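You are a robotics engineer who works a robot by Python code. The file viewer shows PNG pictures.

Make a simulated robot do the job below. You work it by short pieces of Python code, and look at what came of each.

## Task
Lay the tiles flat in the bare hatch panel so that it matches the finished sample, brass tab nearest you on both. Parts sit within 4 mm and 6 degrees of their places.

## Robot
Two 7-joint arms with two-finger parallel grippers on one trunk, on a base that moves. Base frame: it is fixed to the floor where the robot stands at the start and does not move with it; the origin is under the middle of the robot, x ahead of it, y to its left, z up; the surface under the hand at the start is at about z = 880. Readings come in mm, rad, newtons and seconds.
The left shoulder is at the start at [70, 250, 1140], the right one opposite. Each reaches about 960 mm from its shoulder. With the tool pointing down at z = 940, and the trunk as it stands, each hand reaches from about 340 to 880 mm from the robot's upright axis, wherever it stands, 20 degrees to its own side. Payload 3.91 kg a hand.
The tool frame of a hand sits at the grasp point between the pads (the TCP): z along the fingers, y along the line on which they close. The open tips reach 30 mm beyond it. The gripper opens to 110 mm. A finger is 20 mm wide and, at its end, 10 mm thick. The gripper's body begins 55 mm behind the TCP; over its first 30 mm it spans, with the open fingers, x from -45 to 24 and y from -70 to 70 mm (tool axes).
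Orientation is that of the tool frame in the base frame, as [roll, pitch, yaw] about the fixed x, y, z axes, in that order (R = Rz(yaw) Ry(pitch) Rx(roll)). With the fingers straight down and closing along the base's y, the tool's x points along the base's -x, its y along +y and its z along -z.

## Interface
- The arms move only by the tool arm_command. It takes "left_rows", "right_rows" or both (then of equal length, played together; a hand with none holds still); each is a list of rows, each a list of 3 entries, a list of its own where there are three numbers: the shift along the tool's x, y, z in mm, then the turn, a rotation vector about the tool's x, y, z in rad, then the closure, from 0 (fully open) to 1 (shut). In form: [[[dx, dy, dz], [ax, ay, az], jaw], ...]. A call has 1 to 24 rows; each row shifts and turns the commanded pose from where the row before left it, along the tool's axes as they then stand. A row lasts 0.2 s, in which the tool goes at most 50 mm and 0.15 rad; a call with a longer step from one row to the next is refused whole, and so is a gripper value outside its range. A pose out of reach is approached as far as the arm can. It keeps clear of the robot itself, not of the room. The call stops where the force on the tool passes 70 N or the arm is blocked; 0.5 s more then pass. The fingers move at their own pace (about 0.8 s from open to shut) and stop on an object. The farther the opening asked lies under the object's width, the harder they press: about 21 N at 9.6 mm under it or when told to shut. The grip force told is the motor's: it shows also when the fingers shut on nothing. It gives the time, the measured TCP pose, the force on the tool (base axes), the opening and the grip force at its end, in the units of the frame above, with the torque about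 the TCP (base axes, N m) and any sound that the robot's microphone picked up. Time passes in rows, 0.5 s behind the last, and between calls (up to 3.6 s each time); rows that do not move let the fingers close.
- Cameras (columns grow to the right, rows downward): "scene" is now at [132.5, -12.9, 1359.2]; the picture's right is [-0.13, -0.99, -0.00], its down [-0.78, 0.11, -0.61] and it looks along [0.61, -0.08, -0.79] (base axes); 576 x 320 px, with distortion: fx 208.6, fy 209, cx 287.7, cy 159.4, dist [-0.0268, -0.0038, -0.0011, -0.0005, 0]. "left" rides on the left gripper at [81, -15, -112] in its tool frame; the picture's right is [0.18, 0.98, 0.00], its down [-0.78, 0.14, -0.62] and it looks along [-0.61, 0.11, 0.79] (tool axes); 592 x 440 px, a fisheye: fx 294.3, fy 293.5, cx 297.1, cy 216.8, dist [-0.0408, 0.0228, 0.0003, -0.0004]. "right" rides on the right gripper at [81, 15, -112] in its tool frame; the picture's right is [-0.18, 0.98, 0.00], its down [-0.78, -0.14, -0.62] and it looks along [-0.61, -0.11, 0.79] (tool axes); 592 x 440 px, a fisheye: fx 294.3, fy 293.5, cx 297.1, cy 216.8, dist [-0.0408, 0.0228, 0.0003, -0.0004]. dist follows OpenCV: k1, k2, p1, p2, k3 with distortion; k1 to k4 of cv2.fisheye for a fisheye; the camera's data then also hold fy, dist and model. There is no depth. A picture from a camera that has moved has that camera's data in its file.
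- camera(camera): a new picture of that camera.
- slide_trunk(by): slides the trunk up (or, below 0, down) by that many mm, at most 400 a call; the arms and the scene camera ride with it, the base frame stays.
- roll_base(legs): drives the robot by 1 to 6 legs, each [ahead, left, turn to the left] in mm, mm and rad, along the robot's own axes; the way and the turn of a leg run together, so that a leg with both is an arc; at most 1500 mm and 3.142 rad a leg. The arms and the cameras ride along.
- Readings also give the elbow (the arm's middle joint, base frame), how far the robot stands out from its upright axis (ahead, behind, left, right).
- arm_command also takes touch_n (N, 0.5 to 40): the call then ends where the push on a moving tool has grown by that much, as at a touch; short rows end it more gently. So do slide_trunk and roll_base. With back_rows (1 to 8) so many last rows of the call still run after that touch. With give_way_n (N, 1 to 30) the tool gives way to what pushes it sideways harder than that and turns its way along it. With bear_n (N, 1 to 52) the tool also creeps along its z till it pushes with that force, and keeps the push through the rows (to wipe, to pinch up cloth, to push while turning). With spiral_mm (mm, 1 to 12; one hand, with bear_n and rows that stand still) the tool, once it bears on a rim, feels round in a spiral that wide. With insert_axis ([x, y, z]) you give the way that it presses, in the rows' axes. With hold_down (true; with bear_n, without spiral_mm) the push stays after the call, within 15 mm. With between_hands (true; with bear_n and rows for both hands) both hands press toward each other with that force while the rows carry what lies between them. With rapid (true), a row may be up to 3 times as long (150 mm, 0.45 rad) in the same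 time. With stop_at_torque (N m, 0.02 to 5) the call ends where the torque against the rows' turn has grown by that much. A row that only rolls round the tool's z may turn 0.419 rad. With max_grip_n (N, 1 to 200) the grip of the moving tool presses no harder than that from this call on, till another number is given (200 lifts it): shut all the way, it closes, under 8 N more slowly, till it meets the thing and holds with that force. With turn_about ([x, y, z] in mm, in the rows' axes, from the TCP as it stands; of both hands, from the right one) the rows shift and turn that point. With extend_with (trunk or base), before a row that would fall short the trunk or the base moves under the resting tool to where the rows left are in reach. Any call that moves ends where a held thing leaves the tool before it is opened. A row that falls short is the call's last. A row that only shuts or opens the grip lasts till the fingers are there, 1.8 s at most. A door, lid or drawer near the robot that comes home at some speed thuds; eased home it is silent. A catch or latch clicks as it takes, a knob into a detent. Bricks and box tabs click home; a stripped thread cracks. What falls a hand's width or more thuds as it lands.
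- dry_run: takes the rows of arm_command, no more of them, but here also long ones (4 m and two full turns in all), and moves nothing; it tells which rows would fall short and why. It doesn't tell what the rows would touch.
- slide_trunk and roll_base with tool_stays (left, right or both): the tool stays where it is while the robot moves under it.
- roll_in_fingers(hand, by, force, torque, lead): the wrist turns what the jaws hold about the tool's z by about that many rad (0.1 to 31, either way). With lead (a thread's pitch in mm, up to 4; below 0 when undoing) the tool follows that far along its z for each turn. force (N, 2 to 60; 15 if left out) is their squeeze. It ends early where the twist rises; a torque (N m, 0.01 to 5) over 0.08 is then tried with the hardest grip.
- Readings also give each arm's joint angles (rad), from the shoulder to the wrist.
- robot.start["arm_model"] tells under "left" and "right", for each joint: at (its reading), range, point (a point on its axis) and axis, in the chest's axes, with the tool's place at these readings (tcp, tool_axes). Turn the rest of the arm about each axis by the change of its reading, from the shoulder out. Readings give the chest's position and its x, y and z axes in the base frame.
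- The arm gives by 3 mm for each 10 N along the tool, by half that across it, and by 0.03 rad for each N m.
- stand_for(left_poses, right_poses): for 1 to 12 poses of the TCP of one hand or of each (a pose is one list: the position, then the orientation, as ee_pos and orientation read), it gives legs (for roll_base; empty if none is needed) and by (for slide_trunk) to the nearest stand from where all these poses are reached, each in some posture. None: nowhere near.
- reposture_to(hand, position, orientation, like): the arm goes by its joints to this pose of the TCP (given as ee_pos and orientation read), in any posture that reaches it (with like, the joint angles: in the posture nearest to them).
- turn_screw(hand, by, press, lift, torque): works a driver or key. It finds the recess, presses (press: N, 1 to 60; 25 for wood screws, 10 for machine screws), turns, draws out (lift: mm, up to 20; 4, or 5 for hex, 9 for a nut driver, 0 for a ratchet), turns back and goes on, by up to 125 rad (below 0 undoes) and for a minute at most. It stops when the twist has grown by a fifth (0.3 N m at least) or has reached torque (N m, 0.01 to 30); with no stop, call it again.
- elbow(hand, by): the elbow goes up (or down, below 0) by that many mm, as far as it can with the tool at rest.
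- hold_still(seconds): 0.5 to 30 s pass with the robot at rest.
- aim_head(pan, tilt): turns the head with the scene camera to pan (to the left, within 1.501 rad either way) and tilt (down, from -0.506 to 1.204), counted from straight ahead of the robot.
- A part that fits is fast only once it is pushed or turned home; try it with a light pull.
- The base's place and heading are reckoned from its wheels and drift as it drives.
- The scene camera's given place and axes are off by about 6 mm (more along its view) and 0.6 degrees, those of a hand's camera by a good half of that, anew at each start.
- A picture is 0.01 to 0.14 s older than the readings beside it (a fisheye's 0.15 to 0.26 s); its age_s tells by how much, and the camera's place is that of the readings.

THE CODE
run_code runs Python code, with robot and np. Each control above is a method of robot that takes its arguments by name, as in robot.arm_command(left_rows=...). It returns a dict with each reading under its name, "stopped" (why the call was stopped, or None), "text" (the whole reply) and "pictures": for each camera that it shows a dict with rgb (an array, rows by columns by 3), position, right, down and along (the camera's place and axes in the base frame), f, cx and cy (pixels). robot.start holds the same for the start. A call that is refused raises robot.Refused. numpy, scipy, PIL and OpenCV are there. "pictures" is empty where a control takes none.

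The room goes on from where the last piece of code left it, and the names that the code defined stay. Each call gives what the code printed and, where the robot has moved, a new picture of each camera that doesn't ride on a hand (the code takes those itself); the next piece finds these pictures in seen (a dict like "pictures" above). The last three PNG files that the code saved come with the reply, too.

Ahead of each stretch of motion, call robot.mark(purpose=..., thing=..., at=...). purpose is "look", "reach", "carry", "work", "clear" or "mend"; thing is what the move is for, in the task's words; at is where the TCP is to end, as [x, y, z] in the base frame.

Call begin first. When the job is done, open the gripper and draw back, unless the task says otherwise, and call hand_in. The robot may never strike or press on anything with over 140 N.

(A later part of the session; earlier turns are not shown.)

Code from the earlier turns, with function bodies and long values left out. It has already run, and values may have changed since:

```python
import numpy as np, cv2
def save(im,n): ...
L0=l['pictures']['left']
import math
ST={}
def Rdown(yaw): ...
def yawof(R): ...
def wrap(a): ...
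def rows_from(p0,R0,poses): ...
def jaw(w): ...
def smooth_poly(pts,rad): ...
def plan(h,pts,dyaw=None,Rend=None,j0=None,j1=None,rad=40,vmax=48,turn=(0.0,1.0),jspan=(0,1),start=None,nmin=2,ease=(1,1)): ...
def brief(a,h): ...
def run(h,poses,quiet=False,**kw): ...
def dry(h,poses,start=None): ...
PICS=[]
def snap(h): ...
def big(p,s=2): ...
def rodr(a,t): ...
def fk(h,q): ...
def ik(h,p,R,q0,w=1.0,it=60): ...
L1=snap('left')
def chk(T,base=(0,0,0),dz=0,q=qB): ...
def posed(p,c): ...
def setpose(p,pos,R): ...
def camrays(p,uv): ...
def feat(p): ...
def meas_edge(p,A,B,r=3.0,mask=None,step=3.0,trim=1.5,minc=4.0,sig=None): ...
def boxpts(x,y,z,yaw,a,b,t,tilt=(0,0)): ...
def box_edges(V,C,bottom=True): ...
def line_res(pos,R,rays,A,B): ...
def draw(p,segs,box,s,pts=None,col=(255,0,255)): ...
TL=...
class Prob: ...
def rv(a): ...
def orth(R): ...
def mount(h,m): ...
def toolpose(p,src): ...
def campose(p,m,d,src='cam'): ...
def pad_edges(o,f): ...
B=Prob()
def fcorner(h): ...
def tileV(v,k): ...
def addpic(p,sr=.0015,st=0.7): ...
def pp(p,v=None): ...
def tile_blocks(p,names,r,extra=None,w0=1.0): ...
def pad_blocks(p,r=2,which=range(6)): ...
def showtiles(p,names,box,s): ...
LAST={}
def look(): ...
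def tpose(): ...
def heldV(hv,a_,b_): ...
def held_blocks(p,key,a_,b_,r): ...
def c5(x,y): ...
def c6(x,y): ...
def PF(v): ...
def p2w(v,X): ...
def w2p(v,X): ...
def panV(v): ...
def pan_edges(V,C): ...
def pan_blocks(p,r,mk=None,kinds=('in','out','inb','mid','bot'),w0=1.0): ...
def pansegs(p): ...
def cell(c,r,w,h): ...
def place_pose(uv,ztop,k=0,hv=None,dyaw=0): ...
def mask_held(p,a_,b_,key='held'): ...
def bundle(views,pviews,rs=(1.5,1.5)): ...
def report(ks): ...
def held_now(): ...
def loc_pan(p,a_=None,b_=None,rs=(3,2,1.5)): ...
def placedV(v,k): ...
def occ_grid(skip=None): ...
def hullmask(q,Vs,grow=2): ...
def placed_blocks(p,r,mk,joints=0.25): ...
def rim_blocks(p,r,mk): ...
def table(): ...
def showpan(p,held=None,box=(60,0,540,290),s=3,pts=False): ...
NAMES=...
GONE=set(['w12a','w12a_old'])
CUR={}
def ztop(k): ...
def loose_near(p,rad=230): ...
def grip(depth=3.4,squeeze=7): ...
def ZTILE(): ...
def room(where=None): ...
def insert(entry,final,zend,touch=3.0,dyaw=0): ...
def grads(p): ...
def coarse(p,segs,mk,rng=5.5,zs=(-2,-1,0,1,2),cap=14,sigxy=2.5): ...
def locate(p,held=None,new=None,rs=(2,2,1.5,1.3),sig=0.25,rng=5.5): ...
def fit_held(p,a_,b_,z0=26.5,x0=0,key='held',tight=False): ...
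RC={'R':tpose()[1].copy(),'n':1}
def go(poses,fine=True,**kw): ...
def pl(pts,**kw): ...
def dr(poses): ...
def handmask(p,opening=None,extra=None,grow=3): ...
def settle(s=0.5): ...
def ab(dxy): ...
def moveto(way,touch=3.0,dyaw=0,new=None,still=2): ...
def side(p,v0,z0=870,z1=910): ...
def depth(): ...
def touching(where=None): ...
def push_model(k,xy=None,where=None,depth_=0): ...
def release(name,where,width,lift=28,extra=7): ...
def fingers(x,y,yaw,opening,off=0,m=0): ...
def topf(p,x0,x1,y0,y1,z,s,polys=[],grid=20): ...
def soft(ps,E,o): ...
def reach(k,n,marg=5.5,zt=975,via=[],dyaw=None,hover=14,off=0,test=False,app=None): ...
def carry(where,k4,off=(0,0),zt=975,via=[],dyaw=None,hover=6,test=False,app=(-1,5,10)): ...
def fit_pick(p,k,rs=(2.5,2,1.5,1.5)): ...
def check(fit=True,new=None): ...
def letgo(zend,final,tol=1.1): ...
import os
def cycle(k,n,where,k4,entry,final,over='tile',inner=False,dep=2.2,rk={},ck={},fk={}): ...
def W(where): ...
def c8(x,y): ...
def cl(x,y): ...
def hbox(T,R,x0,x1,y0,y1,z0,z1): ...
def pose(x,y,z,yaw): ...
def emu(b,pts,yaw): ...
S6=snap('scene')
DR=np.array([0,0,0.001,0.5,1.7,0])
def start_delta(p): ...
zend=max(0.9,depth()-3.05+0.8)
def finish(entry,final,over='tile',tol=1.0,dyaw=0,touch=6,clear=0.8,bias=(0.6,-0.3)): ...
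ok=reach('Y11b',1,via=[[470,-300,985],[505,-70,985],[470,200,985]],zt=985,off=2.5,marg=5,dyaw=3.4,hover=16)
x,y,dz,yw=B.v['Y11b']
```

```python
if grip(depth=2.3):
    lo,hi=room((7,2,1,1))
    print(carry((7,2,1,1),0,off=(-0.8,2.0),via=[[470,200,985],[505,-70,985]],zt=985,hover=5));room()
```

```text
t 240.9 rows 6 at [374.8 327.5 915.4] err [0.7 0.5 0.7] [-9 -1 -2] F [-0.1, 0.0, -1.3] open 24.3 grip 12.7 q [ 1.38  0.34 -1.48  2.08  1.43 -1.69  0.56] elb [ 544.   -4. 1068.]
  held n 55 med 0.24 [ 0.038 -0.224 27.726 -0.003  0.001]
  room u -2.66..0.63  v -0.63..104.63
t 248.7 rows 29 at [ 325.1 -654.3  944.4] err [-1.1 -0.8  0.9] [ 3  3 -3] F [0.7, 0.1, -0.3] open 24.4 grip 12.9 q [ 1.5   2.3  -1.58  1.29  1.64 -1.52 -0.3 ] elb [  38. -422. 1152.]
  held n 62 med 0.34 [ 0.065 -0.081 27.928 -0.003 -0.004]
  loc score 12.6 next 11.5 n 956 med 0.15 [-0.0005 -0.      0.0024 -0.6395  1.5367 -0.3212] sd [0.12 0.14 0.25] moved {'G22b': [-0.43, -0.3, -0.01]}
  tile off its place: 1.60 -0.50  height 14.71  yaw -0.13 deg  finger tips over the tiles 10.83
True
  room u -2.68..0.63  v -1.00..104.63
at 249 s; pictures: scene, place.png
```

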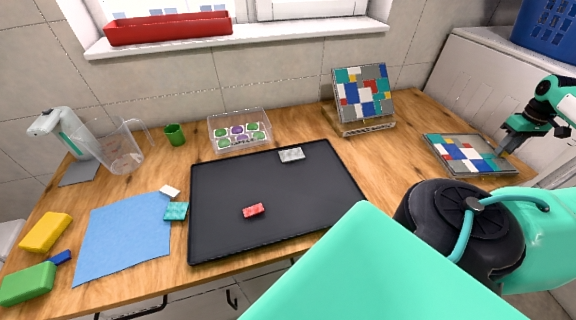

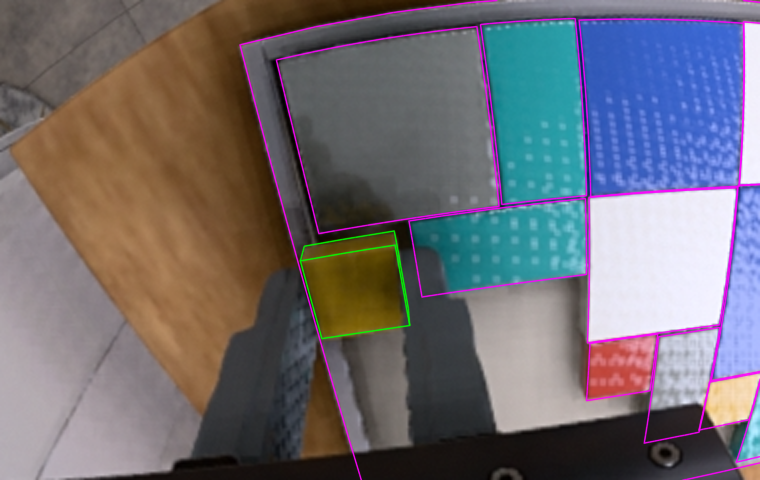

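```python
zend=depth()+0.7;print(zend)
moveto([((0.2,1.0),11.6),((0.0,1.3),8.0),((-0.9,1.0),6.9),((-0.9,0.2),5.2),((-0.7,-0.6),zend)],touch=4,new=touching())
letgo(zend,np.array([-1.0,-0.4]),tol=1.2)
```

```text
4.571931904557666
t 250.6 rows 7 at [ 324.6 -651.2  936.2] err [1.  1.7 2.1] [ 3  3 -4] F [0.8, -0.4, 0.3] open 24.4 grip 13.5 q [ 1.51  2.3  -1.61  1.3   1.63 -1.51 -0.3 ] elb [  36. -422. 1150.]
  held n 62 med 0.39 [-0.045 -0.08  27.746 -0.003 -0.005]
  loc score 12.7 next 11.5 n 963 med 0.12 [-0.0007 -0.0003  0.0007  0.8775  1.3968 -1.0717] sd [0.12 0.13 0.24] moved {'G22b': [-0.33, -0.4, -0.0], 't12a': [-1.09, -0.52, -0.02]}
  tile off its place: -2.46 -0.22  height 5.35  yaw -0.16 deg  finger tips over the tiles 1.29
  asked (elbow, shoulder, z) [3.56 1.75] -10.13 got [5.6  2.15] -9.54
NOT RELEASED
at 251 s; pictures: scene, place.png
```

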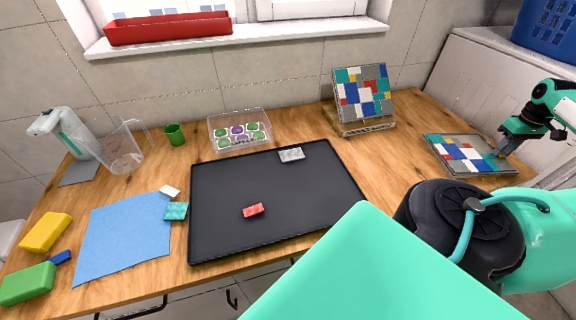

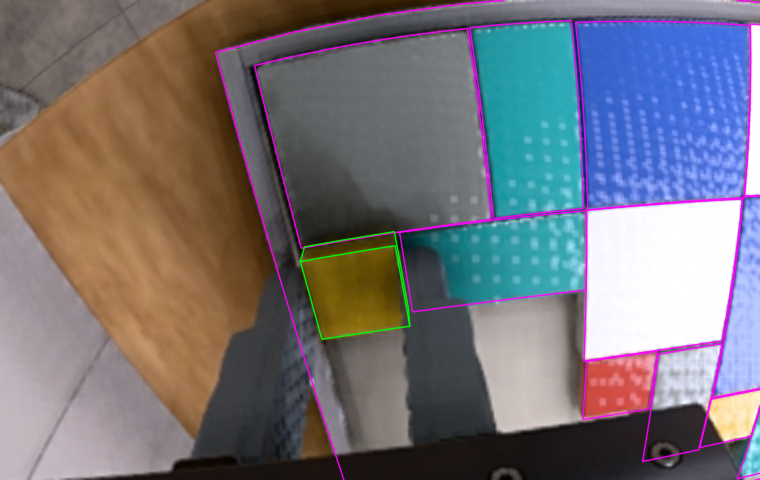

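```python
moveto([((-1.6,-0.4),5.0),((-0.9,-0.6),4.7)],touch=4)
letgo(zend,np.array([-1.0,-0.4]),tol=1.4)
```

```text
t 251.6 rows 4 at [ 324.6 -651.6  935.4] err [1.  1.1 1.4] [2 2 1] F [-0.3, -0.1, -1.3] open 24.4 grip 12.4 q [ 1.51  2.3  -1.61  1.3   1.63 -1.51 -0.31] elb [  34. -422. 1149.]
  held n 62 med 0.43 [-0.05  -0.09  27.702 -0.003 -0.005]
  loc score 12.8 next 11.9 n 955 med 0.15 [-0.0005  0.001   0.0009  0.3091  1.6272 -2.1671] sd [0.11 0.12 0.23] moved {}
  tile off its place: -1.45 -0.61  height 4.65  yaw 0.28 deg  finger tips over the tiles 0.55
  asked (elbow, shoulder, z) [-1.66 -0.12] -0.65 got [-0.97  0.08] -0.75
t 253.6 rows 7 at [ 324.5 -651.6  962.9] err [0.6 0.7 1. ] [2 2 1] F [0.7, -0.4, 0.0] open 31.5 grip 0.0 q [ 1.47  2.31 -1.54  1.3   1.64 -1.55 -0.31] elb [  35. -421. 1161.]
  loc score 12.9 next 11.6 n 979 med 0.12 [ 0.0014  0.0004  0.0016 -0.389   2.4539 -1.4184] sd [0.14 0.16 0.26] moved {'Y11b': [-0.39, -0.38, -0.0]}
  w12a -1.3 -0.3 -0.0; G22a -0.6 -0.1 0.0; B22 -2.4 0.2 -0.0; t12b -2.2 -0.4 -0.3; r11b -0.5 -0.5 0.2; w12t -0.8 -1.4 0.0; B23 -1.2 -1.3 0.5; W22 -1.7 -0.6 -0.3; T22a -0.4 -2.0 0.4; Y11a -1.0 -1.6 0.5; g12 -2.1 -0.1 0.7; r11a -2.3 -1.3 -0.4; G22b -2.7 -0.4 -0.4; t12a -2.8 -0.8 -1.0; Y11b -1.8 -1.0 0.1
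at 254 s; pictures: scene, place.png
```

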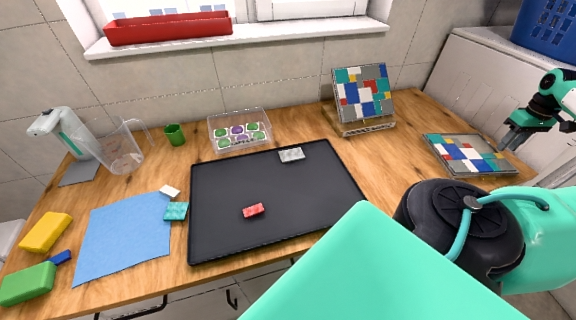

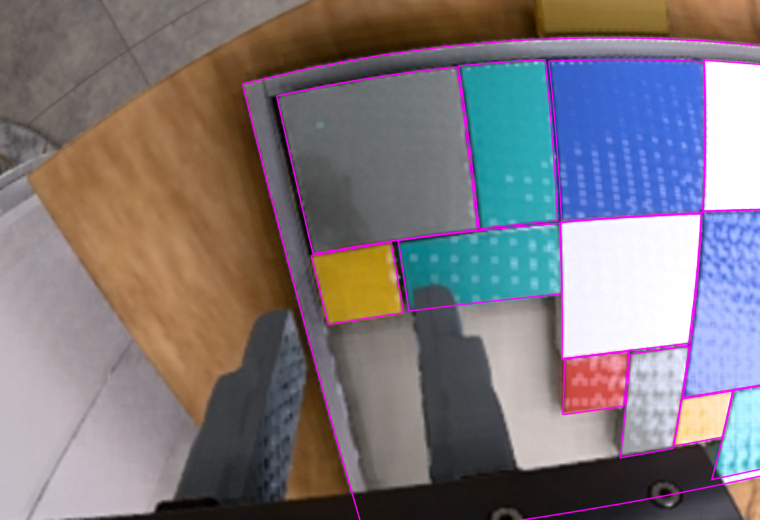

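```python
cycle('R12',2,(5,3,1,2),0,(0.3,0.6),(-1.4,-1.2),inner=True,dep=2.0,rk=dict(via=[[470,-300,985],[505,-70,985]],zt=985,dyaw=2.0),ck=dict(via=[[505,-70,985]],zt=985,app=(4,4,10)),fk=dict(bias=(0.5,0)))
```

```text
t 259.2 rows 24 at [418.  142.5 932.9] err [ 1.5 -1.3 -1.9] [-7  1  1] F [0.3, -0.6, 0.0] open 35.9 grip 0.0 q [ 1.4   0.89 -1.43  2.4   1.51 -1.66  0.25] elb [ 508. -218. 1095.]
  pick score 23.8 20.4 n 90 med 0.07 [ 0.0002  0.0003  0.0018  0.5662  2.349  -0.5817] sd z 0.65 tile moved [ 0.128 -0.167  0.002  0.004] own pts 90 med 0.07
t 261.1 rows 6 at [418.1 143.9 919.7] err [1.5 0.2 0.9] [-1 -1 -4] F [-0.2, 0.3, 0.9] open 24.6 grip 14.5 q [ 1.37  0.89 -1.44  2.4   1.46 -1.64  0.24] elb [ 508. -221. 1088.]
  held n 81 med 0.12 [-1.195 -0.223 27.292 -0.002 -0.001]
  room u -2.51..52.63  v -1.38..52.63
t 266.7 rows 24 at [ 375.8 -617.1  946.6] err [-1.5  0.   2.5] [-3  2 -2] F [0.1, -1.0, 0.4] open 24.6 grip 14.0 q [ 1.5   2.25 -1.58  1.38  1.62 -1.52 -0.16] elb [  56. -427. 1155.]
  held n 72 med 0.23 [-1.131 -0.146 27.65  -0.005  0.003]
  loc score 11.7 next 9.9 n 1023 med 0.13 [ 0.0003  0.      0.0003  0.2387  0.958  -1.3974] sd [0.13 0.15 0.13] moved {}
  tile off its place: 1.96 -0.47  height 16.24  yaw 0.04 deg  finger tips over the tiles 12.09
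  room u -2.60..52.63  v -1.28..52.63
t 268.2 rows 7 at [ 375.8 -614.1  934.2] err [0.4 0.9 0. ] [-3  2 -1] F [0.7, -0.6, -0.5] open 24.6 grip 13.4 q [ 1.51  2.25 -1.61  1.39  1.62 -1.49 -0.15] elb [  55. -426. 1154.]
  held n 84 med 0.24 [-1.306 -0.144 27.61  -0.004  0.004]
  loc score 11.8 next 10.0 n 1042 med 0.12 [ 0.     -0.0002  0.0007  1.1122  2.0832  0.7895] sd [0.13 0.15 0.12] moved {'r11a': [-0.35, -0.29, -0.0]}
  tile off its place: -1.78 -0.74  height 5.14  yaw 0.03 deg  finger tips over the tiles 0.95
  asked (elbow, shoulder, z) [4.27 2.12] -11.29 got [5.16 1.98] -11.14
t 270.0 rows 7 at [ 376.1 -613.9  961.9] err [ 0.2  0.2 -0.4] [-2  3 -1] F [0.8, 0.4, -0.5] open 31.4 grip 0.0 q [ 1.48  2.25 -1.54  1.39  1.63 -1.54 -0.15] elb [  54. -431. 1161.]
  loc score 11.9 next 10.0 n 1105 med 0.11 [-0.0011 -0.0005  0.0012  1.0262  1.0235  0.2726] sd [0.15 0.17 0.13] moved {'R12': [-0.42, -0.41, 0.01]}
  w12a -1.4 -0.3 -0.0; G22a -0.7 -0.1 0.0; B22 -2.4 0.3 0.0; t12b -2.2 -0.4 -0.3; r11b -0.5 -0.5 0.2; w12t -0.8 -1.4 0.0; B23 -1.2 -1.3 0.5; W22 -2.0 -0.6 -0.2; T22a -0.4 -2.0 0.4; Y11a -1.0 -1.6 0.5; g12 -2.4 -0.3 0.8; r11a -2.7 -1.7 -0.5; G22b -2.6 -0.4 -0.5; t12a -2.9 -0.3 -1.0; Y11b -1.6 -0.9 -0.1; R12 -2.2 -1.1 0.4
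at 270 s; pictures: scene, place.png
```

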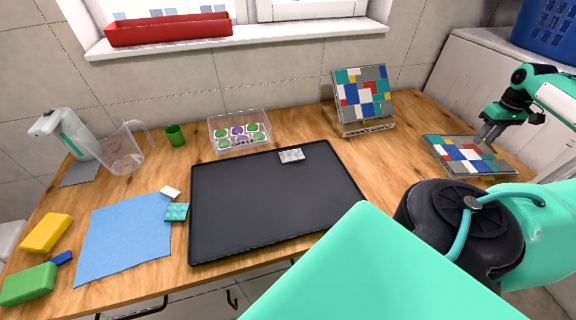

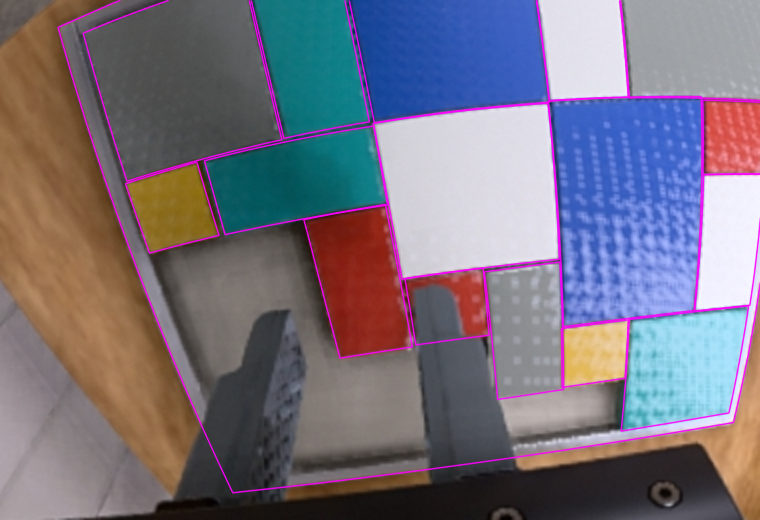

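```python
def tileV(v,k):
    x,y,dz,yw=v[k][:4];a_,b_,g=TL[k][3:];P_,G_,t=v['size']
    return boxpts(x,y,v['zg'][1 if g=='t' else 0]+dz,yw,a_*P_-G_,b_*P_-G_,t,tuple(v[k][4:6]) if len(v[k])>4 else (0,0))
RP=[p for p in PICS if p['cam']=='right']
near=[p for p in RP if 'pts' in p and p['tcp'][1]>200];print([(p['id'],np.round(p['tcp'])) for p in near])
for k in('T22b','w12b'): B.add(k,list(B.v[k][:4])+[0,0],[3,3,3,.05,.08,.08])
B.pr['G22b']=(B.v['G22b'].copy(),np.array([2,2,2,.03]));B.pr['Y11b']=(B.v['Y11b'].copy(),np.array([2,2,.3,.03]))
vw=[(L0,['T22b','w12b']),(L1,['T22b','w12b']),(S6,['T22b','w12b']),(near[1],['T22b','w12b','G22b','Y11b']),(near[2],['T22b','Y11b'])]
for r_ in(3,2,1.5,1.5):
    o=B.solve(sum([tile_blocks(p,ns,r_)[0] for p,ns in vw],[]),it=3,fs=.4,free=['T22b','w12b','G22b','Y11b']+['d%d'%p['id'] for p in near[1:3]])
print(o);report(['T22b','w12b'])
save(np.hstack([showtiles(near[1],['T22b','w12b'],(80,130,200,290),4),showtiles(near[2],['T22b','w12b'],(70,120,200,280),4)]),'a.png')
```

```text
[(72, array([512., 252., 934.])), (96, array([422., 428., 934.])), (106, array([375., 328., 931.]))]
(604, 0.11489767269469606)
T22b [482.6953 331.5836   2.6912  -0.2739   0.1057  -0.031 ] [0.408 0.347 0.355 0.006 0.008 0.006]
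w12b [554.6967 349.1554   3.2707   0.8463   0.1266   0.0092] [0.587 0.517 0.539 0.027 0.027 0.028]
at 270 s; pictures: a.png
```

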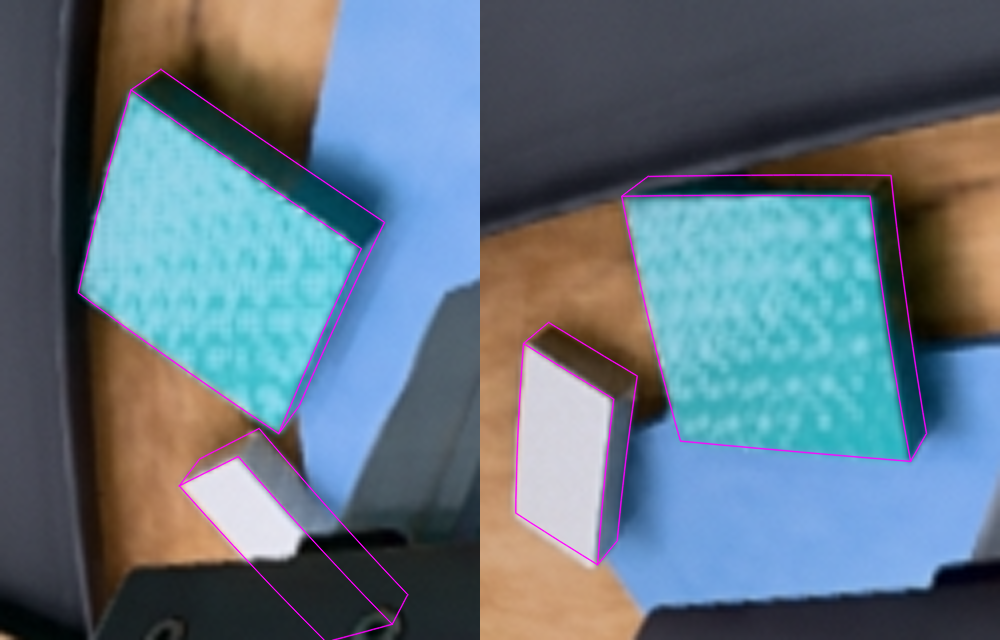

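```python
lib14=r'''
def tilt_of(k): return rv([B.v[k][4],B.v[k][5],0]) if len(B.v[k])>4 else np.eye(3)
def tool_for(k,n): return tilt_of(k)@Rdown(B.v[k][3]+n*math.pi/2)
def fit_pick(p,k,rs=(2.5,2,1.5,1.5),skip=()):
    d=start_delta(p);ns=[m for m in loose_near(p) if m not in skip];old=B.v[k].copy();q=pp(p);mk=handmask(q,grow=6)
    segs=[]
    for m in ns:
        V=tileV(B.v,m);segs+=[(V[i],V[j],(3 if m==k else 1)*(1 if kind in('sil','top') else .3)) for i,j,kind in box_edges(V,q['position'])]
    dd,s1,s2=coarse(p,segs,mk,rng=6.5,cap=40,sigxy=3);B.v[d][3:]+=dd
    B.pr[k]=(old.copy(),np.array([2.5,2.5,0.25 if TL[k][5]!='x' else 0.7,.05,.02,.02])[:len(old)])
    for r_ in rs:
        bl,pts=tile_blocks(p,ns,r_);o=B.solve(bl,it=3,fs=.4,free=[d,k])
    b1,p1=tile_blocks(p,[k],1.5);res=np.concatenate([b[1](B.v) for b in b1]) if b1 else np.array([9.])
    p['pts']=pts
    print('  pick score',s1,s2,'n %d med %.2f'%o,np.round(B.v[d],4),'sd z',np.round(B.sd[d][5],2),'tile moved',np.round(B.v[k]-old,3),'own pts',len(res),'med',np.round(np.median(np.abs(res)),2))
    return len(res)>22 and np.median(np.abs(res))<0.3 and np.abs(B.v[k]-old)[:2].max()<3 and s1-s2>1.0
def reach(k,n,marg=5.5,zt=975,via=[],dyaw=None,hover=14,off=0,test=False,skip=()):
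    x,y,dz,yw=B.v[k][:4];a_,b_=TL[k][3:5]
    if n%2: a_,b_=b_,a_
    CUR.update(k=k,n=n,a=a_,b=b_,w=26*b_-1,open=26*b_-1+2*marg,off=off)
    T,R=tpose();R=RC['R'];R1=tool_for(k,n);yaw=yawof(R1);E=np.array([x,y,ztop(k)])-R1@[off,0,29.8+hover]
    last=np.array(via[-1][:2] if via else T[:2]);dv=last-E[:2];dv=dv/np.linalg.norm(dv)
    o=np.r_[dv*5,10];E1=E+o
    pts=[[T[0],T[1],max(zt,T[2]+1)]]+via+[[E1[0]+dv[0]*25,E1[1]+dv[1]*25,zt],E1]
    dyaw=wrap(yaw-yawof(R)) if dyaw is None else wrap(yaw-yawof(R)-dyaw)+dyaw
    L=np.linalg.norm(E[:2]-T[:2])
    ps=soft(pl(pts,Rend=R1,dyaw=dyaw,j0=jaw(ST['right_opening']),j1=jaw(CUR['open']),rad=25,turn=(0.0,1-15/(L+60)),jspan=(0.05,0.6),vmax=48),E,o)
    t=dr(ps)
    if test or t!='every row is in reach': print(len(ps),t);return False
    robot.mark(purpose="reach",thing=NAMES[k],at=[float(x) for x in E+R1@[0,0,hover+3]])
    a=go(ps,fine=False);p=LAST['p'];ok=fit_pick(p,k,skip=skip)
    save(draw(pp(p),[(V[i],V[j]) for V in [tileV(B.v,m) for m in loose_near(p)] for i,j,_ in box_edges(V,pp(p)['position'])],(100,20,500,280),2),'pick.png')
    return ok and not a['stopped']
def grip(depth=2.3,squeeze=7,touch=None):
    k=CUR['k'];x,y=B.v[k][:2];R1=tool_for(k,CUR['n']);T,R=tpose()
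    E=np.array([x,y,ztop(k)])-R1@[CUR['off'],0,29.8-depth];J0=jaw(CUR['open']);J=jaw(CUR['w']-squeeze);CUR['J']=J
    h=T[2]-E[2];up=-R1[:,2];Q=R1@R.T@RC['R'] if len(B.v[k])>4 else R1
    ps=[(E+up*h*.55,Q,J0),(E+up*h*.14,Q,J0),(E,Q,J0),(E,Q,J0),(E,Q,J0),(E,Q,J)]
    a=go(ps,fine=len(B.v[k])==4);p=LAST['p'];GONE.add(k)
    q,segs,pts=fit_held(p,CUR['a'],CUR['b'],z0=29.8-depth,x0=CUR['off'])
    CUR['h0']=B.v['held'].copy()
    return abs(a['right_opening']-CUR['w'])<1.5 and a['right_grasp_force']>8 and not a['stopped']
'''
open('lib14.py','w').write(lib14); exec(lib14)
s=open('lib13.py').read();i=s.index('def carry(');j=s.index('def finish(')
exec(s[i:j].replace("app=(-1,5,10)):","app=(4,4,10),lift=(0,0)):").replace("pts=[[T[0],T[1],zt]]+via","pts=[[T[0]+lift[0],T[1]+lift[1],zt]]+via"))
CUR['inner']=False
VO=[[470,-300,985],[505,-70,985]]
ok=reach('T22b',1,via=VO,zt=985,marg=5,hover=17);print(ok,B.v['T22b'])
x,y,dz,yw=B.v['T22b'][:4];save(topf(LAST['p'],420,590,280,400,890,4,fingers(x,y,yw+math.pi/2,61,m=1)),'a.png')
```

```text
t 277.1 rows 27 at [480.6 325.8 934.8] err [-0.6 -0.9 -1.7] [-4  3  2] F [1.2, 0.7, -0.5] open 61.4 grip 0.1 q [ 1.44  0.48 -1.45  1.94  1.42 -1.57  0.53] elb [ 548.  -59. 1094.]
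  pick score 19.9 15.6 n 128 med 0.16 [-0.0006  0.0007 -0.      1.1837  2.4971 -0.0394] sd z 0.69 tile moved [ 0.052 -0.534  0.132  0.003  0.004  0.004] own pts 127 med 0.15
True [482.74771645 331.04921675   2.82318125  -0.27133575   0.11010113  -0.02649147]
at 277 s; pictures: scene, pick.png, a.png
```

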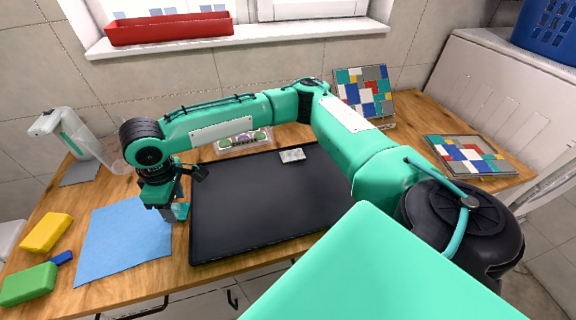

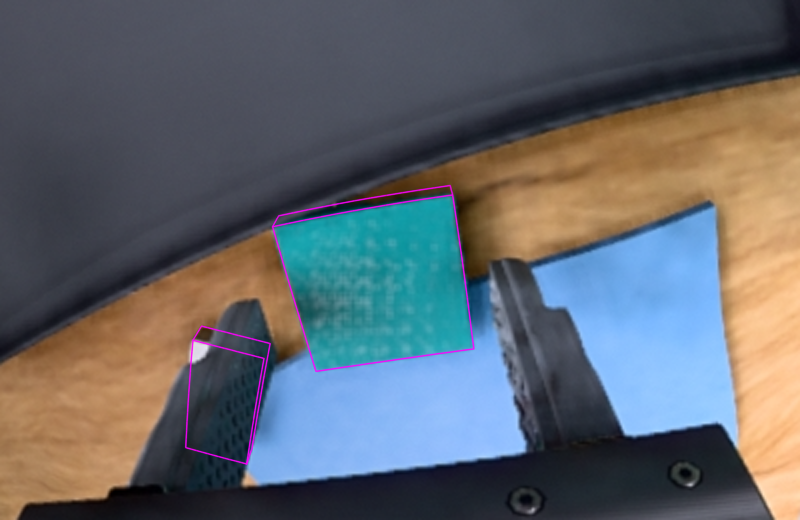

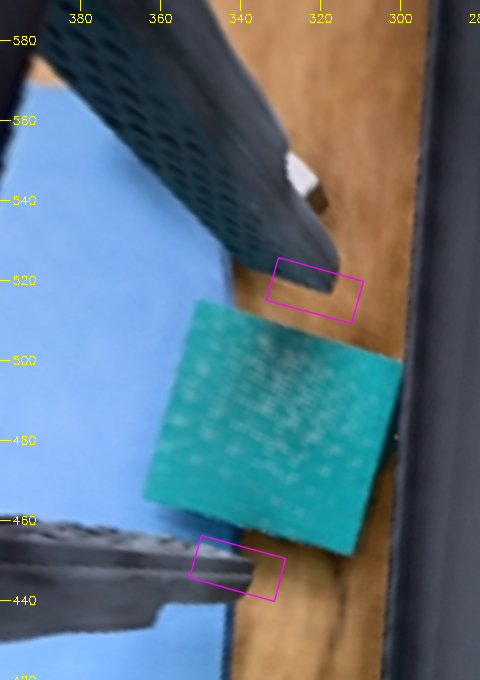

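```python
VB=[[505,-70,985]]
if grip(depth=2.2):
    lo,hi=room((6,3,2,2))
    print(carry((6,3,2,2),0,off=(-0.4,2.0),via=VB,zt=985,hover=5,lift=(2,14)));room()
```

```text
t 279.1 rows 6 at [482.7 329.  918.2] err [0.7 1.  0.7] [-7  2  1] F [-0.7, -0.6, 0.6] open 50.5 grip 12.8 q [ 1.42  0.48 -1.47  1.93  1.39 -1.55  0.53] elb [ 548.  -56. 1080.]
  held n 140 med 0.19 [-1.008 -0.167 28.394 -0.003  0.002]
  room u -3.03..0.63  v -0.84..52.63
t 286.5 rows 29 at [ 364.6 -654.7  943.3] err [-1.5 -1.2 -0.9] [ 5 -2  2] F [-0.7, -0.6, -1.3] open 50.5 grip 12.6 q [ 1.47  2.22 -1.58  1.23  1.66 -1.5  -0.28] elb [  69. -430. 1158.]
  held n 144 med 0.17 [-0.985 -0.073 28.55  -0.003 -0.   ]
  loc score 12.6 next 11.2 n 983 med 0.12 [ 0.0016 -0.0013  0.0026  1.2582  2.9424 -0.3192] sd [0.17 0.13 0.23] moved {}
  tile off its place: 0.41 0.86  height 12.98  yaw 0.14 deg  finger tips over the tiles 9.72
True
  room u -3.19..0.63  v -0.86..52.63
at 286 s; pictures: scene, place.png
```

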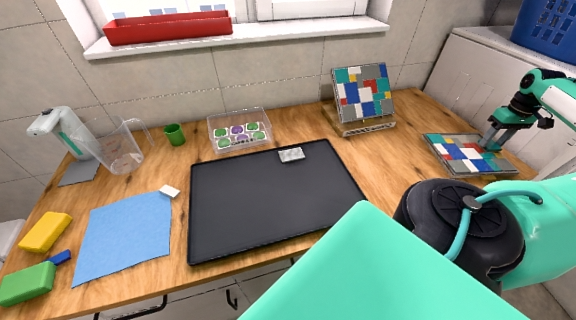

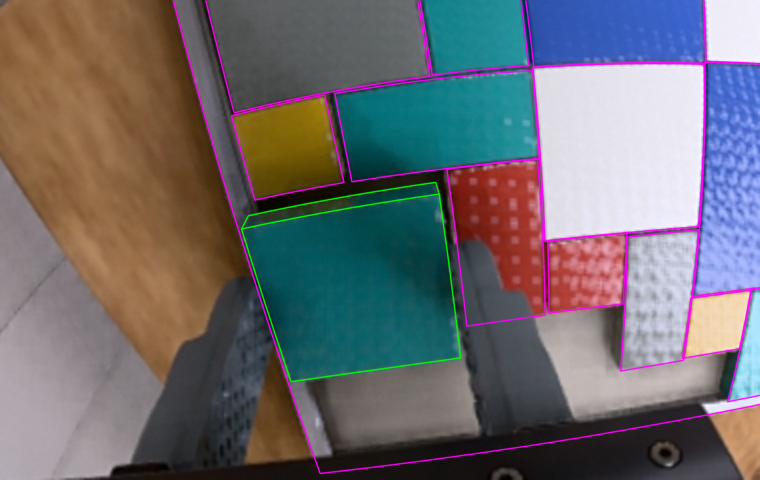

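```python
zend=depth()+0.8;print(zend)
moveto([((-0.1,1.3),11.0),((-0.3,1.2),8.0),((-0.6,0.7),6.2),((-0.6,-0.4),4.7),((-0.5,-1.4),zend)],touch=4)
X,yw=held_now();e=X[:2]-cell(*CUR['where'])
if X[2]-ZTILE()<5.8 and (e[1]>-0.6 or e[0]<-2.0): moveto([((-1.0,(e[1]-1.4)/2),zend+.2),((-0.9,-1.4),zend)],touch=4)
letgo(zend,np.array([-1.0,-1.2]),tol=1.2)
```

```text
4.049934768097493
t 288.0 rows 7 at [ 362.8 -652.3  936. ] err [-0.2  0.1  1.8] [ 4 -2  5] F [-0.7, -1.0, 0.4] open 50.5 grip 12.7 q [ 1.48  2.22 -1.6   1.24  1.66 -1.49 -0.28] elb [  67. -431. 1154.]
  held n 139 med 0.21 [-1.029 -0.141 28.475 -0.002  0.001]
  loc score 12.6 next 11.2 n 984 med 0.12 [ 0.0023 -0.0022  0.0017  0.8805  2.1636 -1.6742] sd [0.18 0.12 0.21] moved {}
  tile off its place: -0.68 -1.52  height 5.19  yaw 0.17 deg  finger tips over the tiles 1.87
  asked (elbow, shoulder, z) [4.03 4.45] -8.92 got [4.32 4.81] -7.86
t 289.8 rows 7 at [ 363.4 -651.4  963.6] err [0.7 0.9 0.4] [1 2 1] F [0.2, -0.9, -0.7] open 58.0 grip 0.0 q [ 1.46  2.22 -1.53  1.24  1.65 -1.55 -0.27] elb [  65. -432. 1164.]
  loc score 12.5 next 12.0 n 1122 med 0.12 [-0.0005  0.0007  0.0005  0.2813  0.943  -0.5975] sd [0.22 0.16 0.21] moved {'t12a': [-0.12, -0.38, -0.01]}
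  w12a -1.4 -0.3 -0.0; G22a -0.7 -0.1 0.0; B22 -2.4 0.3 0.0; t12b -2.2 -0.4 -0.3; r11b -0.4 -0.5 0.2; w12t -0.8 -1.4 0.0; B23 -1.2 -1.3 0.5; W22 -2.0 -0.6 -0.2; T22a -0.4 -2.0 0.4; Y11a -1.0 -1.6 0.5; g12 -2.4 -0.3 0.8; r11a -2.7 -1.7 -0.5; G22b -2.7 -0.4 -0.4; t12a -3.0 -0.9 -1.3; Y11b -1.5 -0.9 -0.1; R12 -2.4 -1.1 0.1; T22b -1.0 -1.7 0.3
at 290 s; pictures: scene, place.png
```

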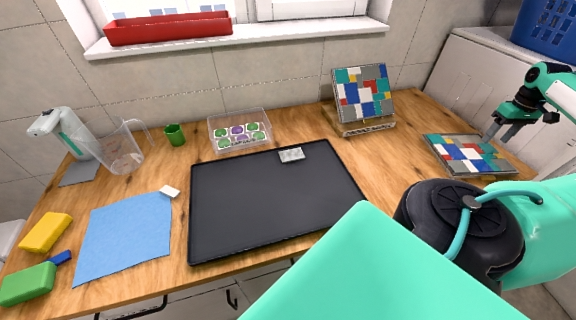

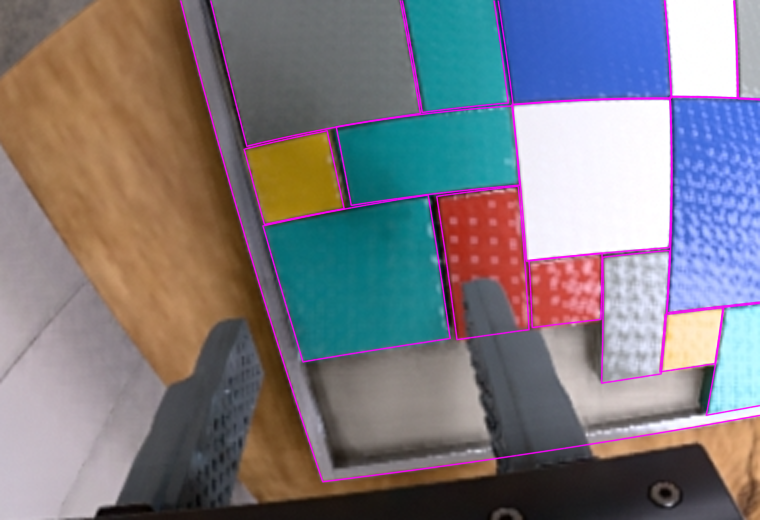

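```python
CUR['inner']=False
ok=reach('w12b',0,via=VO,zt=985,marg=5.5,hover=18);print(ok,B.v['w12b'])
```

```text
t 296.8 rows 28 at [556.8 343.2 936.2] err [ 1.7  0.1 -1.7] [ 2  1 -4] F [0.6, 0.4, 0.6] open 36.7 grip 0.1 q [ 1.44  0.47 -1.43  1.71  1.47 -1.54  0.77] elb [ 548.  -53. 1093.]
  pick score 28.7 25.4 n 90 med 0.11 [-0.0016 -0.0003  0.001   0.4807  1.7183 -1.786 ] sd z 0.9 tile moved [ 0.616 -0.138  0.359 -0.008  0.015 -0.012] own pts 90 med 0.11
True [555.31277164 349.01697435   3.6292369    0.83826291   0.14203818  -0.00317491]
at 297 s; pictures: scene, pick.png
```

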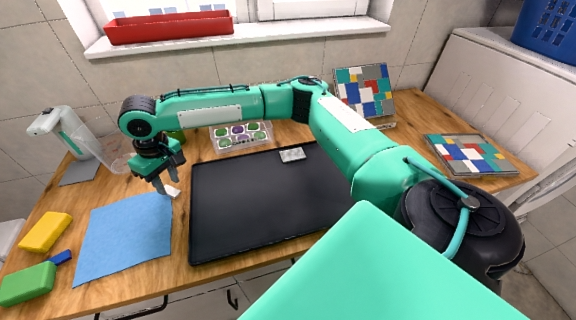

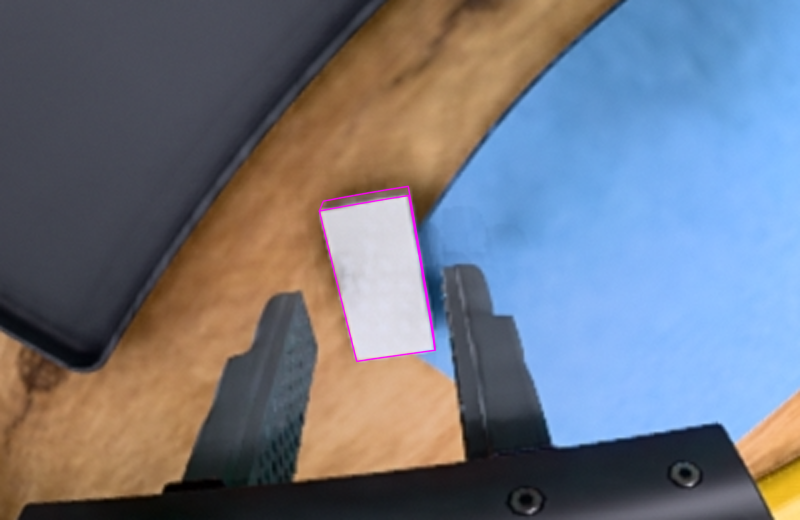

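```python
if grip(depth=2.1):
    lo,hi=room((2,6,2,1))
    print(carry((2,6,2,1),1,off=(2.5,0.6),via=VB,zt=985,hover=5,app=(4,3,10)));room()
```

```text
t 298.7 rows 6 at [556.6 345.6 920.3] err [1.3 0.5 2. ] [-4  0  3] F [0.9, -0.6, -0.6] open 24.6 grip 12.1 q [ 1.42  0.47 -1.44  1.71  1.44 -1.51  0.77] elb [ 550.  -54. 1082.]
  held n 85 med 0.17 [ 0.039 -0.12  28.776 -0.002 -0.002]
  room u -1.20..104.63  v -1.10..0.63
t 305.4 rows 27 at [ 455.4 -578.8  944.9] err [-3.6 -1.   0.3] [-3  3 -1] F [0.3, 0.4, -0.5] open 24.6 grip 12.8 q [ 1.43  2.11 -1.53  1.38  1.66 -1.5  -1.59] elb [ 113. -437. 1159.]
  held n 81 med 0.24 [-0.013 -0.121 28.716 -0.003 -0.002]
  loc score 12.3 next 11.1 n 852 med 0.14 [0.0008 0.0006 0.001  0.2265 1.7652 0.0735] sd [0.13 0.21 0.24] moved {}
  tile off its place: 5.31 -2.30  height 15.16  yaw 0.06 deg  finger tips over the tiles 12.08
True
  room u -1.23..104.63  v -1.08..0.63
at 305 s; pictures: scene, place.png
```

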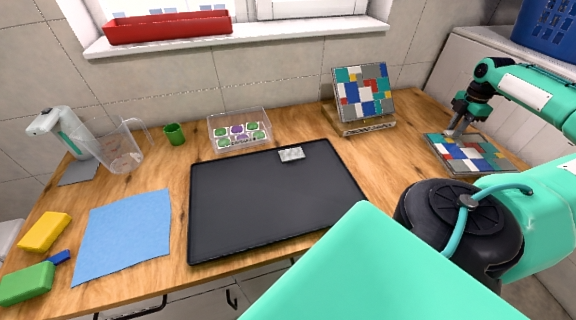

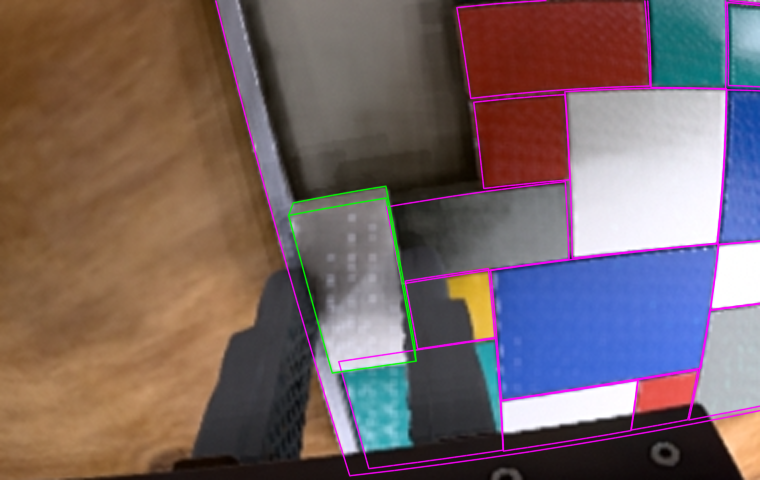

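```python
moveto([((3.6,0.6),12.0),((3.0,1.2),9.3),((2.6,0.9),7.7)],touch=4)
X,yw=held_now();e=X[:2]-cell(*CUR['where']);h=X[2]-ZTILE();zend=depth()+0.8
if 6.4<h<8.6 and np.abs(ST['right_ft_force']).max()<2.5:
    moveto([((e[0]-0.6,(e[1]-0.7)/2),7.4),((1.4,-0.7),7.1),((1.1,-0.7),5.4),((0.4,-0.6),zend+.3),((-0.2,-0.5),zend)],touch=4)
```

```text
t 306.8 rows 5 at [ 460.  -577.9  936.9] err [ 0.8  0.1 -1.1] [-2  4  0] F [0.3, 0.4, -0.2] open 24.6 grip 12.5 q [ 1.43  2.1  -1.55  1.38  1.66 -1.48 -1.59] elb [ 117. -437. 1157.]
  held n 79 med 0.18 [ 0.01  -0.147 28.708 -0.003 -0.003]
  loc score 12.3 next 11.0 n 865 med 0.14 [ 0.0001 -0.0009  0.0014  0.7283  2.3471 -0.3891] sd [0.12 0.19 0.23] moved {}
  tile off its place: 2.35 1.16  height 6.69  yaw 0.04 deg  finger tips over the tiles 3.60
  asked (elbow, shoulder, z) [-1.01 -4.81] -7.46 got [-0.97 -5.29] -8.48
t 308.4 rows 7 at [ 459.1 -574.7  935.3] err [0.4 0.2 1.1] [-2  4  0] F [-0.2, 0.5, 0.0] open 24.6 grip 12.6 q [ 1.43  2.1  -1.56  1.39  1.66 -1.48 -1.58] elb [ 113. -440. 1158.]
  held n 82 med 0.16 [-0.009 -0.148 28.676 -0.003 -0.002]
  loc score 12.2 next 10.9 n 854 med 0.14 [ 0.0006 -0.001   0.0019  0.6734  2.2542 -0.5342] sd [0.12 0.19 0.23] moved {}
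  tile off its place: -0.24 -0.01  height 4.53  yaw 0.02 deg  finger tips over the tiles 1.41
  asked (elbow, shoulder, z) [4.68 3.02] -2.8 got [4.15 2.1 ] -2.19
at 308 s; pictures: scene, place.png
```

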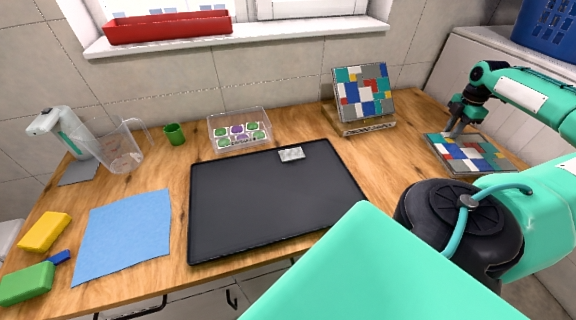

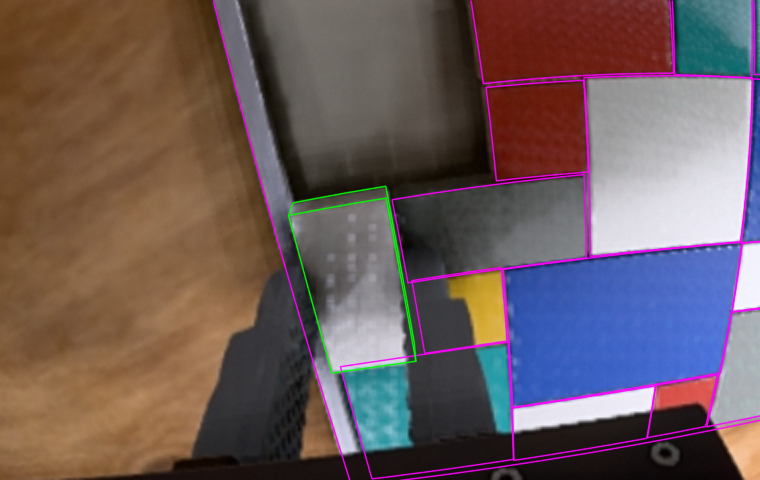

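```python
if letgo(zend,np.array([-0.3,-0.3])):
    os.rename('place.png','laid.png');CUR['inner']=False
    if reach('G32',0,via=[[500,-300,985]],zt=985) and grip(depth=2.0):
        lo,hi=room((4,5,3,2))
        print(carry((4,5,3,2),0,off=(1.5,0.8),via=[[510,-250,985]],zt=985,hover=5,app=(4,3,10)));room()
```

```text
t 310.2 rows 7 at [ 459.6 -573.7  961.9] err [ 0.2  1.2 -0.8] [-2  4  1] F [-0.4, -0.9, 0.2] open 31.3 grip 0.0 q [ 1.41  2.1  -1.48  1.39  1.66 -1.54 -1.58] elb [ 114. -436. 1164.]
  loc score 12.2 next 11.4 n 957 med 0.13 [0.0017 0.0011 0.0016 0.1546 1.4651 0.6522] sd [0.16 0.21 0.23] moved {'w12b': [-0.4, -0.0, 0.0]}
  w12a -1.4 -0.3 -0.0; G22a -0.6 -0.1 0.0; B22 -2.4 0.2 0.0; t12b -2.2 -0.4 -0.3; r11b -0.4 -0.5 0.2; w12t -0.8 -1.4 0.0; B23 -1.2 -1.3 0.5; W22 -2.0 -0.6 -0.2; T22a -0.4 -2.2 0.2; Y11a -1.0 -1.7 0.5; g12 -2.5 -0.3 0.5; r11a -2.5 -1.5 -0.3; G22b -2.7 -0.4 -0.4; t12a -3.0 -0.9 -1.3; Y11b -1.5 -0.9 -0.1; R12 -2.4 -1.0 0.1; T22b -1.0 -1.7 0.4; w12b -0.6 -0.0 0.0
t 313.9 rows 18 at [574.9 -20.2 935.3] err [1.7 0.6 0.3] [-3  3 -1] F [0.2, 0.8, 0.1] open 87.3 grip 0.0 q [ 1.28  1.32 -1.29  2.09  1.51 -1.61  1.22] elb [ 403. -350. 1120.]
  pick score 33.4 23.4 n 176 med 0.09 [-0.0002 -0.0001  0.0016  1.9154  2.2406 -0.1535] sd z 0.35 tile moved [-0.039  0.072  0.026 -0.002] own pts 176 med 0.09
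t 315.5 rows 6 at [571.5 -20.  918.2] err [-1.6  0.7 -0.8] [-2  3  1] F [-0.7, -0.7, 0.1] open 76.8 grip 13.8 q [ 1.25  1.32 -1.3   2.1   1.48 -1.58  1.22] elb [ 400. -350. 1107.]
  held n 204 med 0.13 [-1.821 -0.071 27.213  0.001 -0.007]
  room u -1.62..26.63  v -2.00..0.63
t 319.8 rows 21 at [ 425.  -634.6  943.4] err [-0.3 -0.6  0.4] [-2  0  3] F [0.0, 0.0, -0.4] open 76.8 grip 14.2 q [ 1.42  2.11 -1.58  1.22  1.69 -1.47 -0.2 ] elb [ 110. -435. 1171.]
  held n 200 med 0.13 [-1.71  -0.204 27.077  0.001 -0.003]
  loc score 11.8 next 10.0 n 914 med 0.12 [0.0018 0.0003 0.0015 0.9666 2.4804 0.6416] sd [0.16 0.16 0.16] moved {}
  tile off its place: 2.41 0.17  height 15.43  yaw 0.24 deg  finger tips over the tiles 10.70
True
  room u -1.62..26.63  v -1.90..0.63
at 320 s; pictures: scene, laid.png, pick.png, place.png
```

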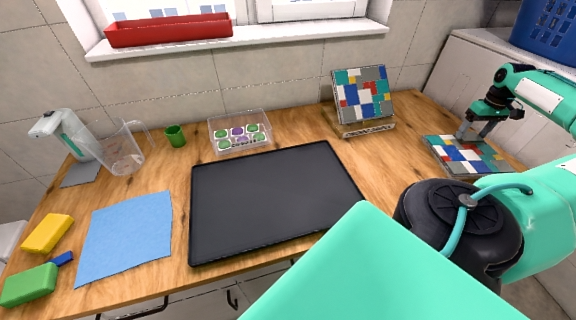

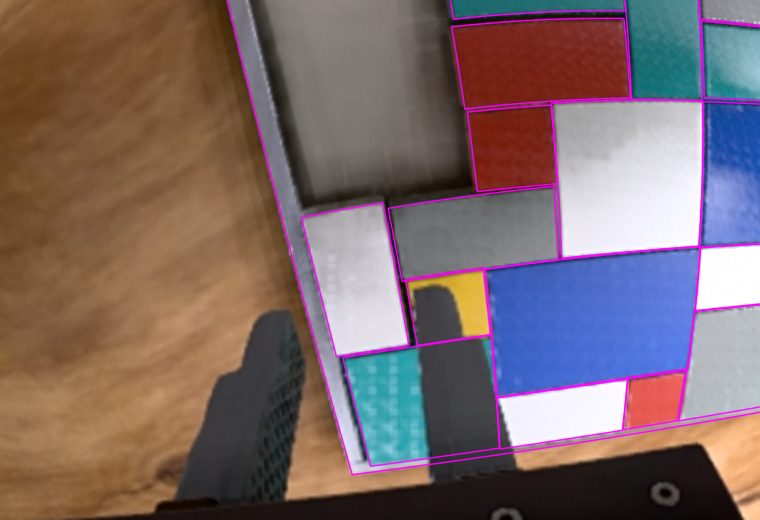

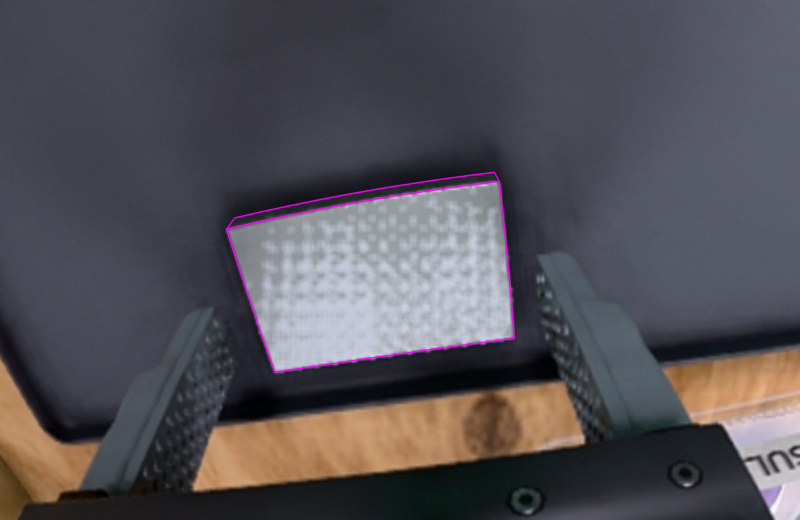

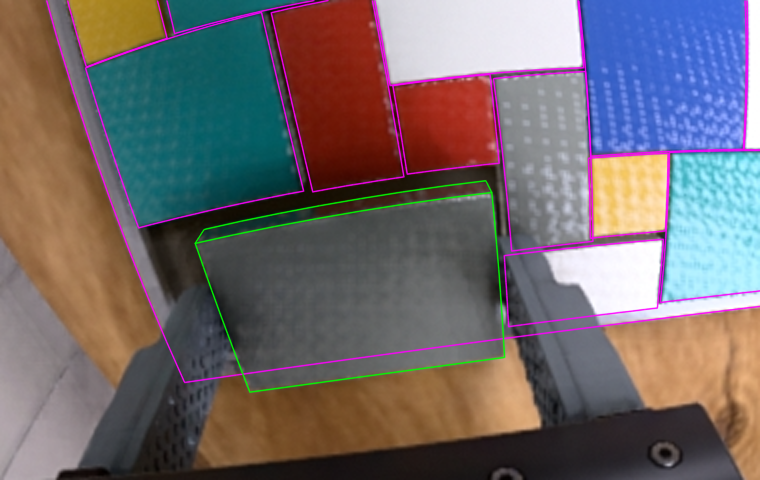

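```python
zend=depth()+0.5;print(zend)
moveto([((1.4,0.2),11.6),((1.0,0.1),8.3),((0.4,-0.8),7.1),((-0.6,-0.8),5.7),((-1.5,-0.7),zend)],touch=4)
X,yw=held_now();e=X[:2]-cell(*CUR['where']);h=X[2]-ZTILE()
if h<7.4 and np.abs(ST['right_ft_force']).max()<3 and (h>5.7 or np.abs(e-[-1.7,-0.7]).max()>0.8):
    moveto([((e+[-1.7,-0.7])/2,(h+zend)/2),((-1.7,-0.7),zend-0.1)],touch=4)
letgo(zend,np.array([-1.7,-0.7]),tol=1.0)
```

```text
5.2232477807232485
t 321.4 rows 7 at [ 426.  -631.3  934.2] err [ 1.1 -0.7  0.4] [-1  0 -3] F [0.4, -0.1, -0.6] open 76.8 grip 13.8 q [ 1.42  2.11 -1.6   1.23  1.69 -1.44 -0.18] elb [ 113. -437. 1171.]
  held n 202 med 0.15 [-1.764 -0.188 26.859 -0.001 -0.003]
  loc score 11.8 next 10.2 n 920 med 0.13 [ 0.0002 -0.0006  0.0012  0.2125  3.0458 -0.45  ] sd [0.15 0.15 0.14] moved {}
  tile off its place: -1.81 -0.22  height 5.67  yaw -0.15 deg  finger tips over the tiles 0.73
  asked (elbow, shoulder, z) [6.26 3.19] -10.2 got [6.14 2.54] -9.98
t 323.2 rows 7 at [ 425.7 -631.6  961.9] err [ 0.3 -1.1 -0.2] [ 0  1 -3] F [0.1, 0.4, 0.2] open 83.9 grip 0.0 q [ 1.39  2.12 -1.52  1.23  1.69 -1.5  -0.18] elb [ 112. -435. 1176.]
  loc score 11.4 next 9.7 n 1005 med 0.10 [0.0002 0.0005 0.0016 0.5599 2.5508 1.0201] sd [0.19 0.19 0.16] moved {'w12b': [-0.67, 0.33, 0.01]}
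  w12a -1.4 -0.3 -0.0; G22a -0.6 -0.1 0.0; B22 -2.4 0.2 0.0; t12b -2.2 -0.4 -0.3; r11b -0.4 -0.5 0.2; w12t -0.8 -1.4 0.0; B23 -1.2 -1.3 0.5; W22 -2.0 -0.6 -0.2; T22a -0.4 -2.1 0.2; Y11a -1.0 -1.7 0.5; g12 -2.6 -0.3 0.8; r11a -2.5 -1.6 -0.4; G22b -2.7 -0.4 -0.4; t12a -3.0 -0.9 -1.3; Y11b -1.5 -0.9 -0.1; R12 -2.7 -0.9 -0.1; T22b -1.1 -1.6 -0.1; w12b -1.5 0.3 0.3; G32 -1.6 -0.2 -0.6
at 323 s; pictures: scene, place.png
```

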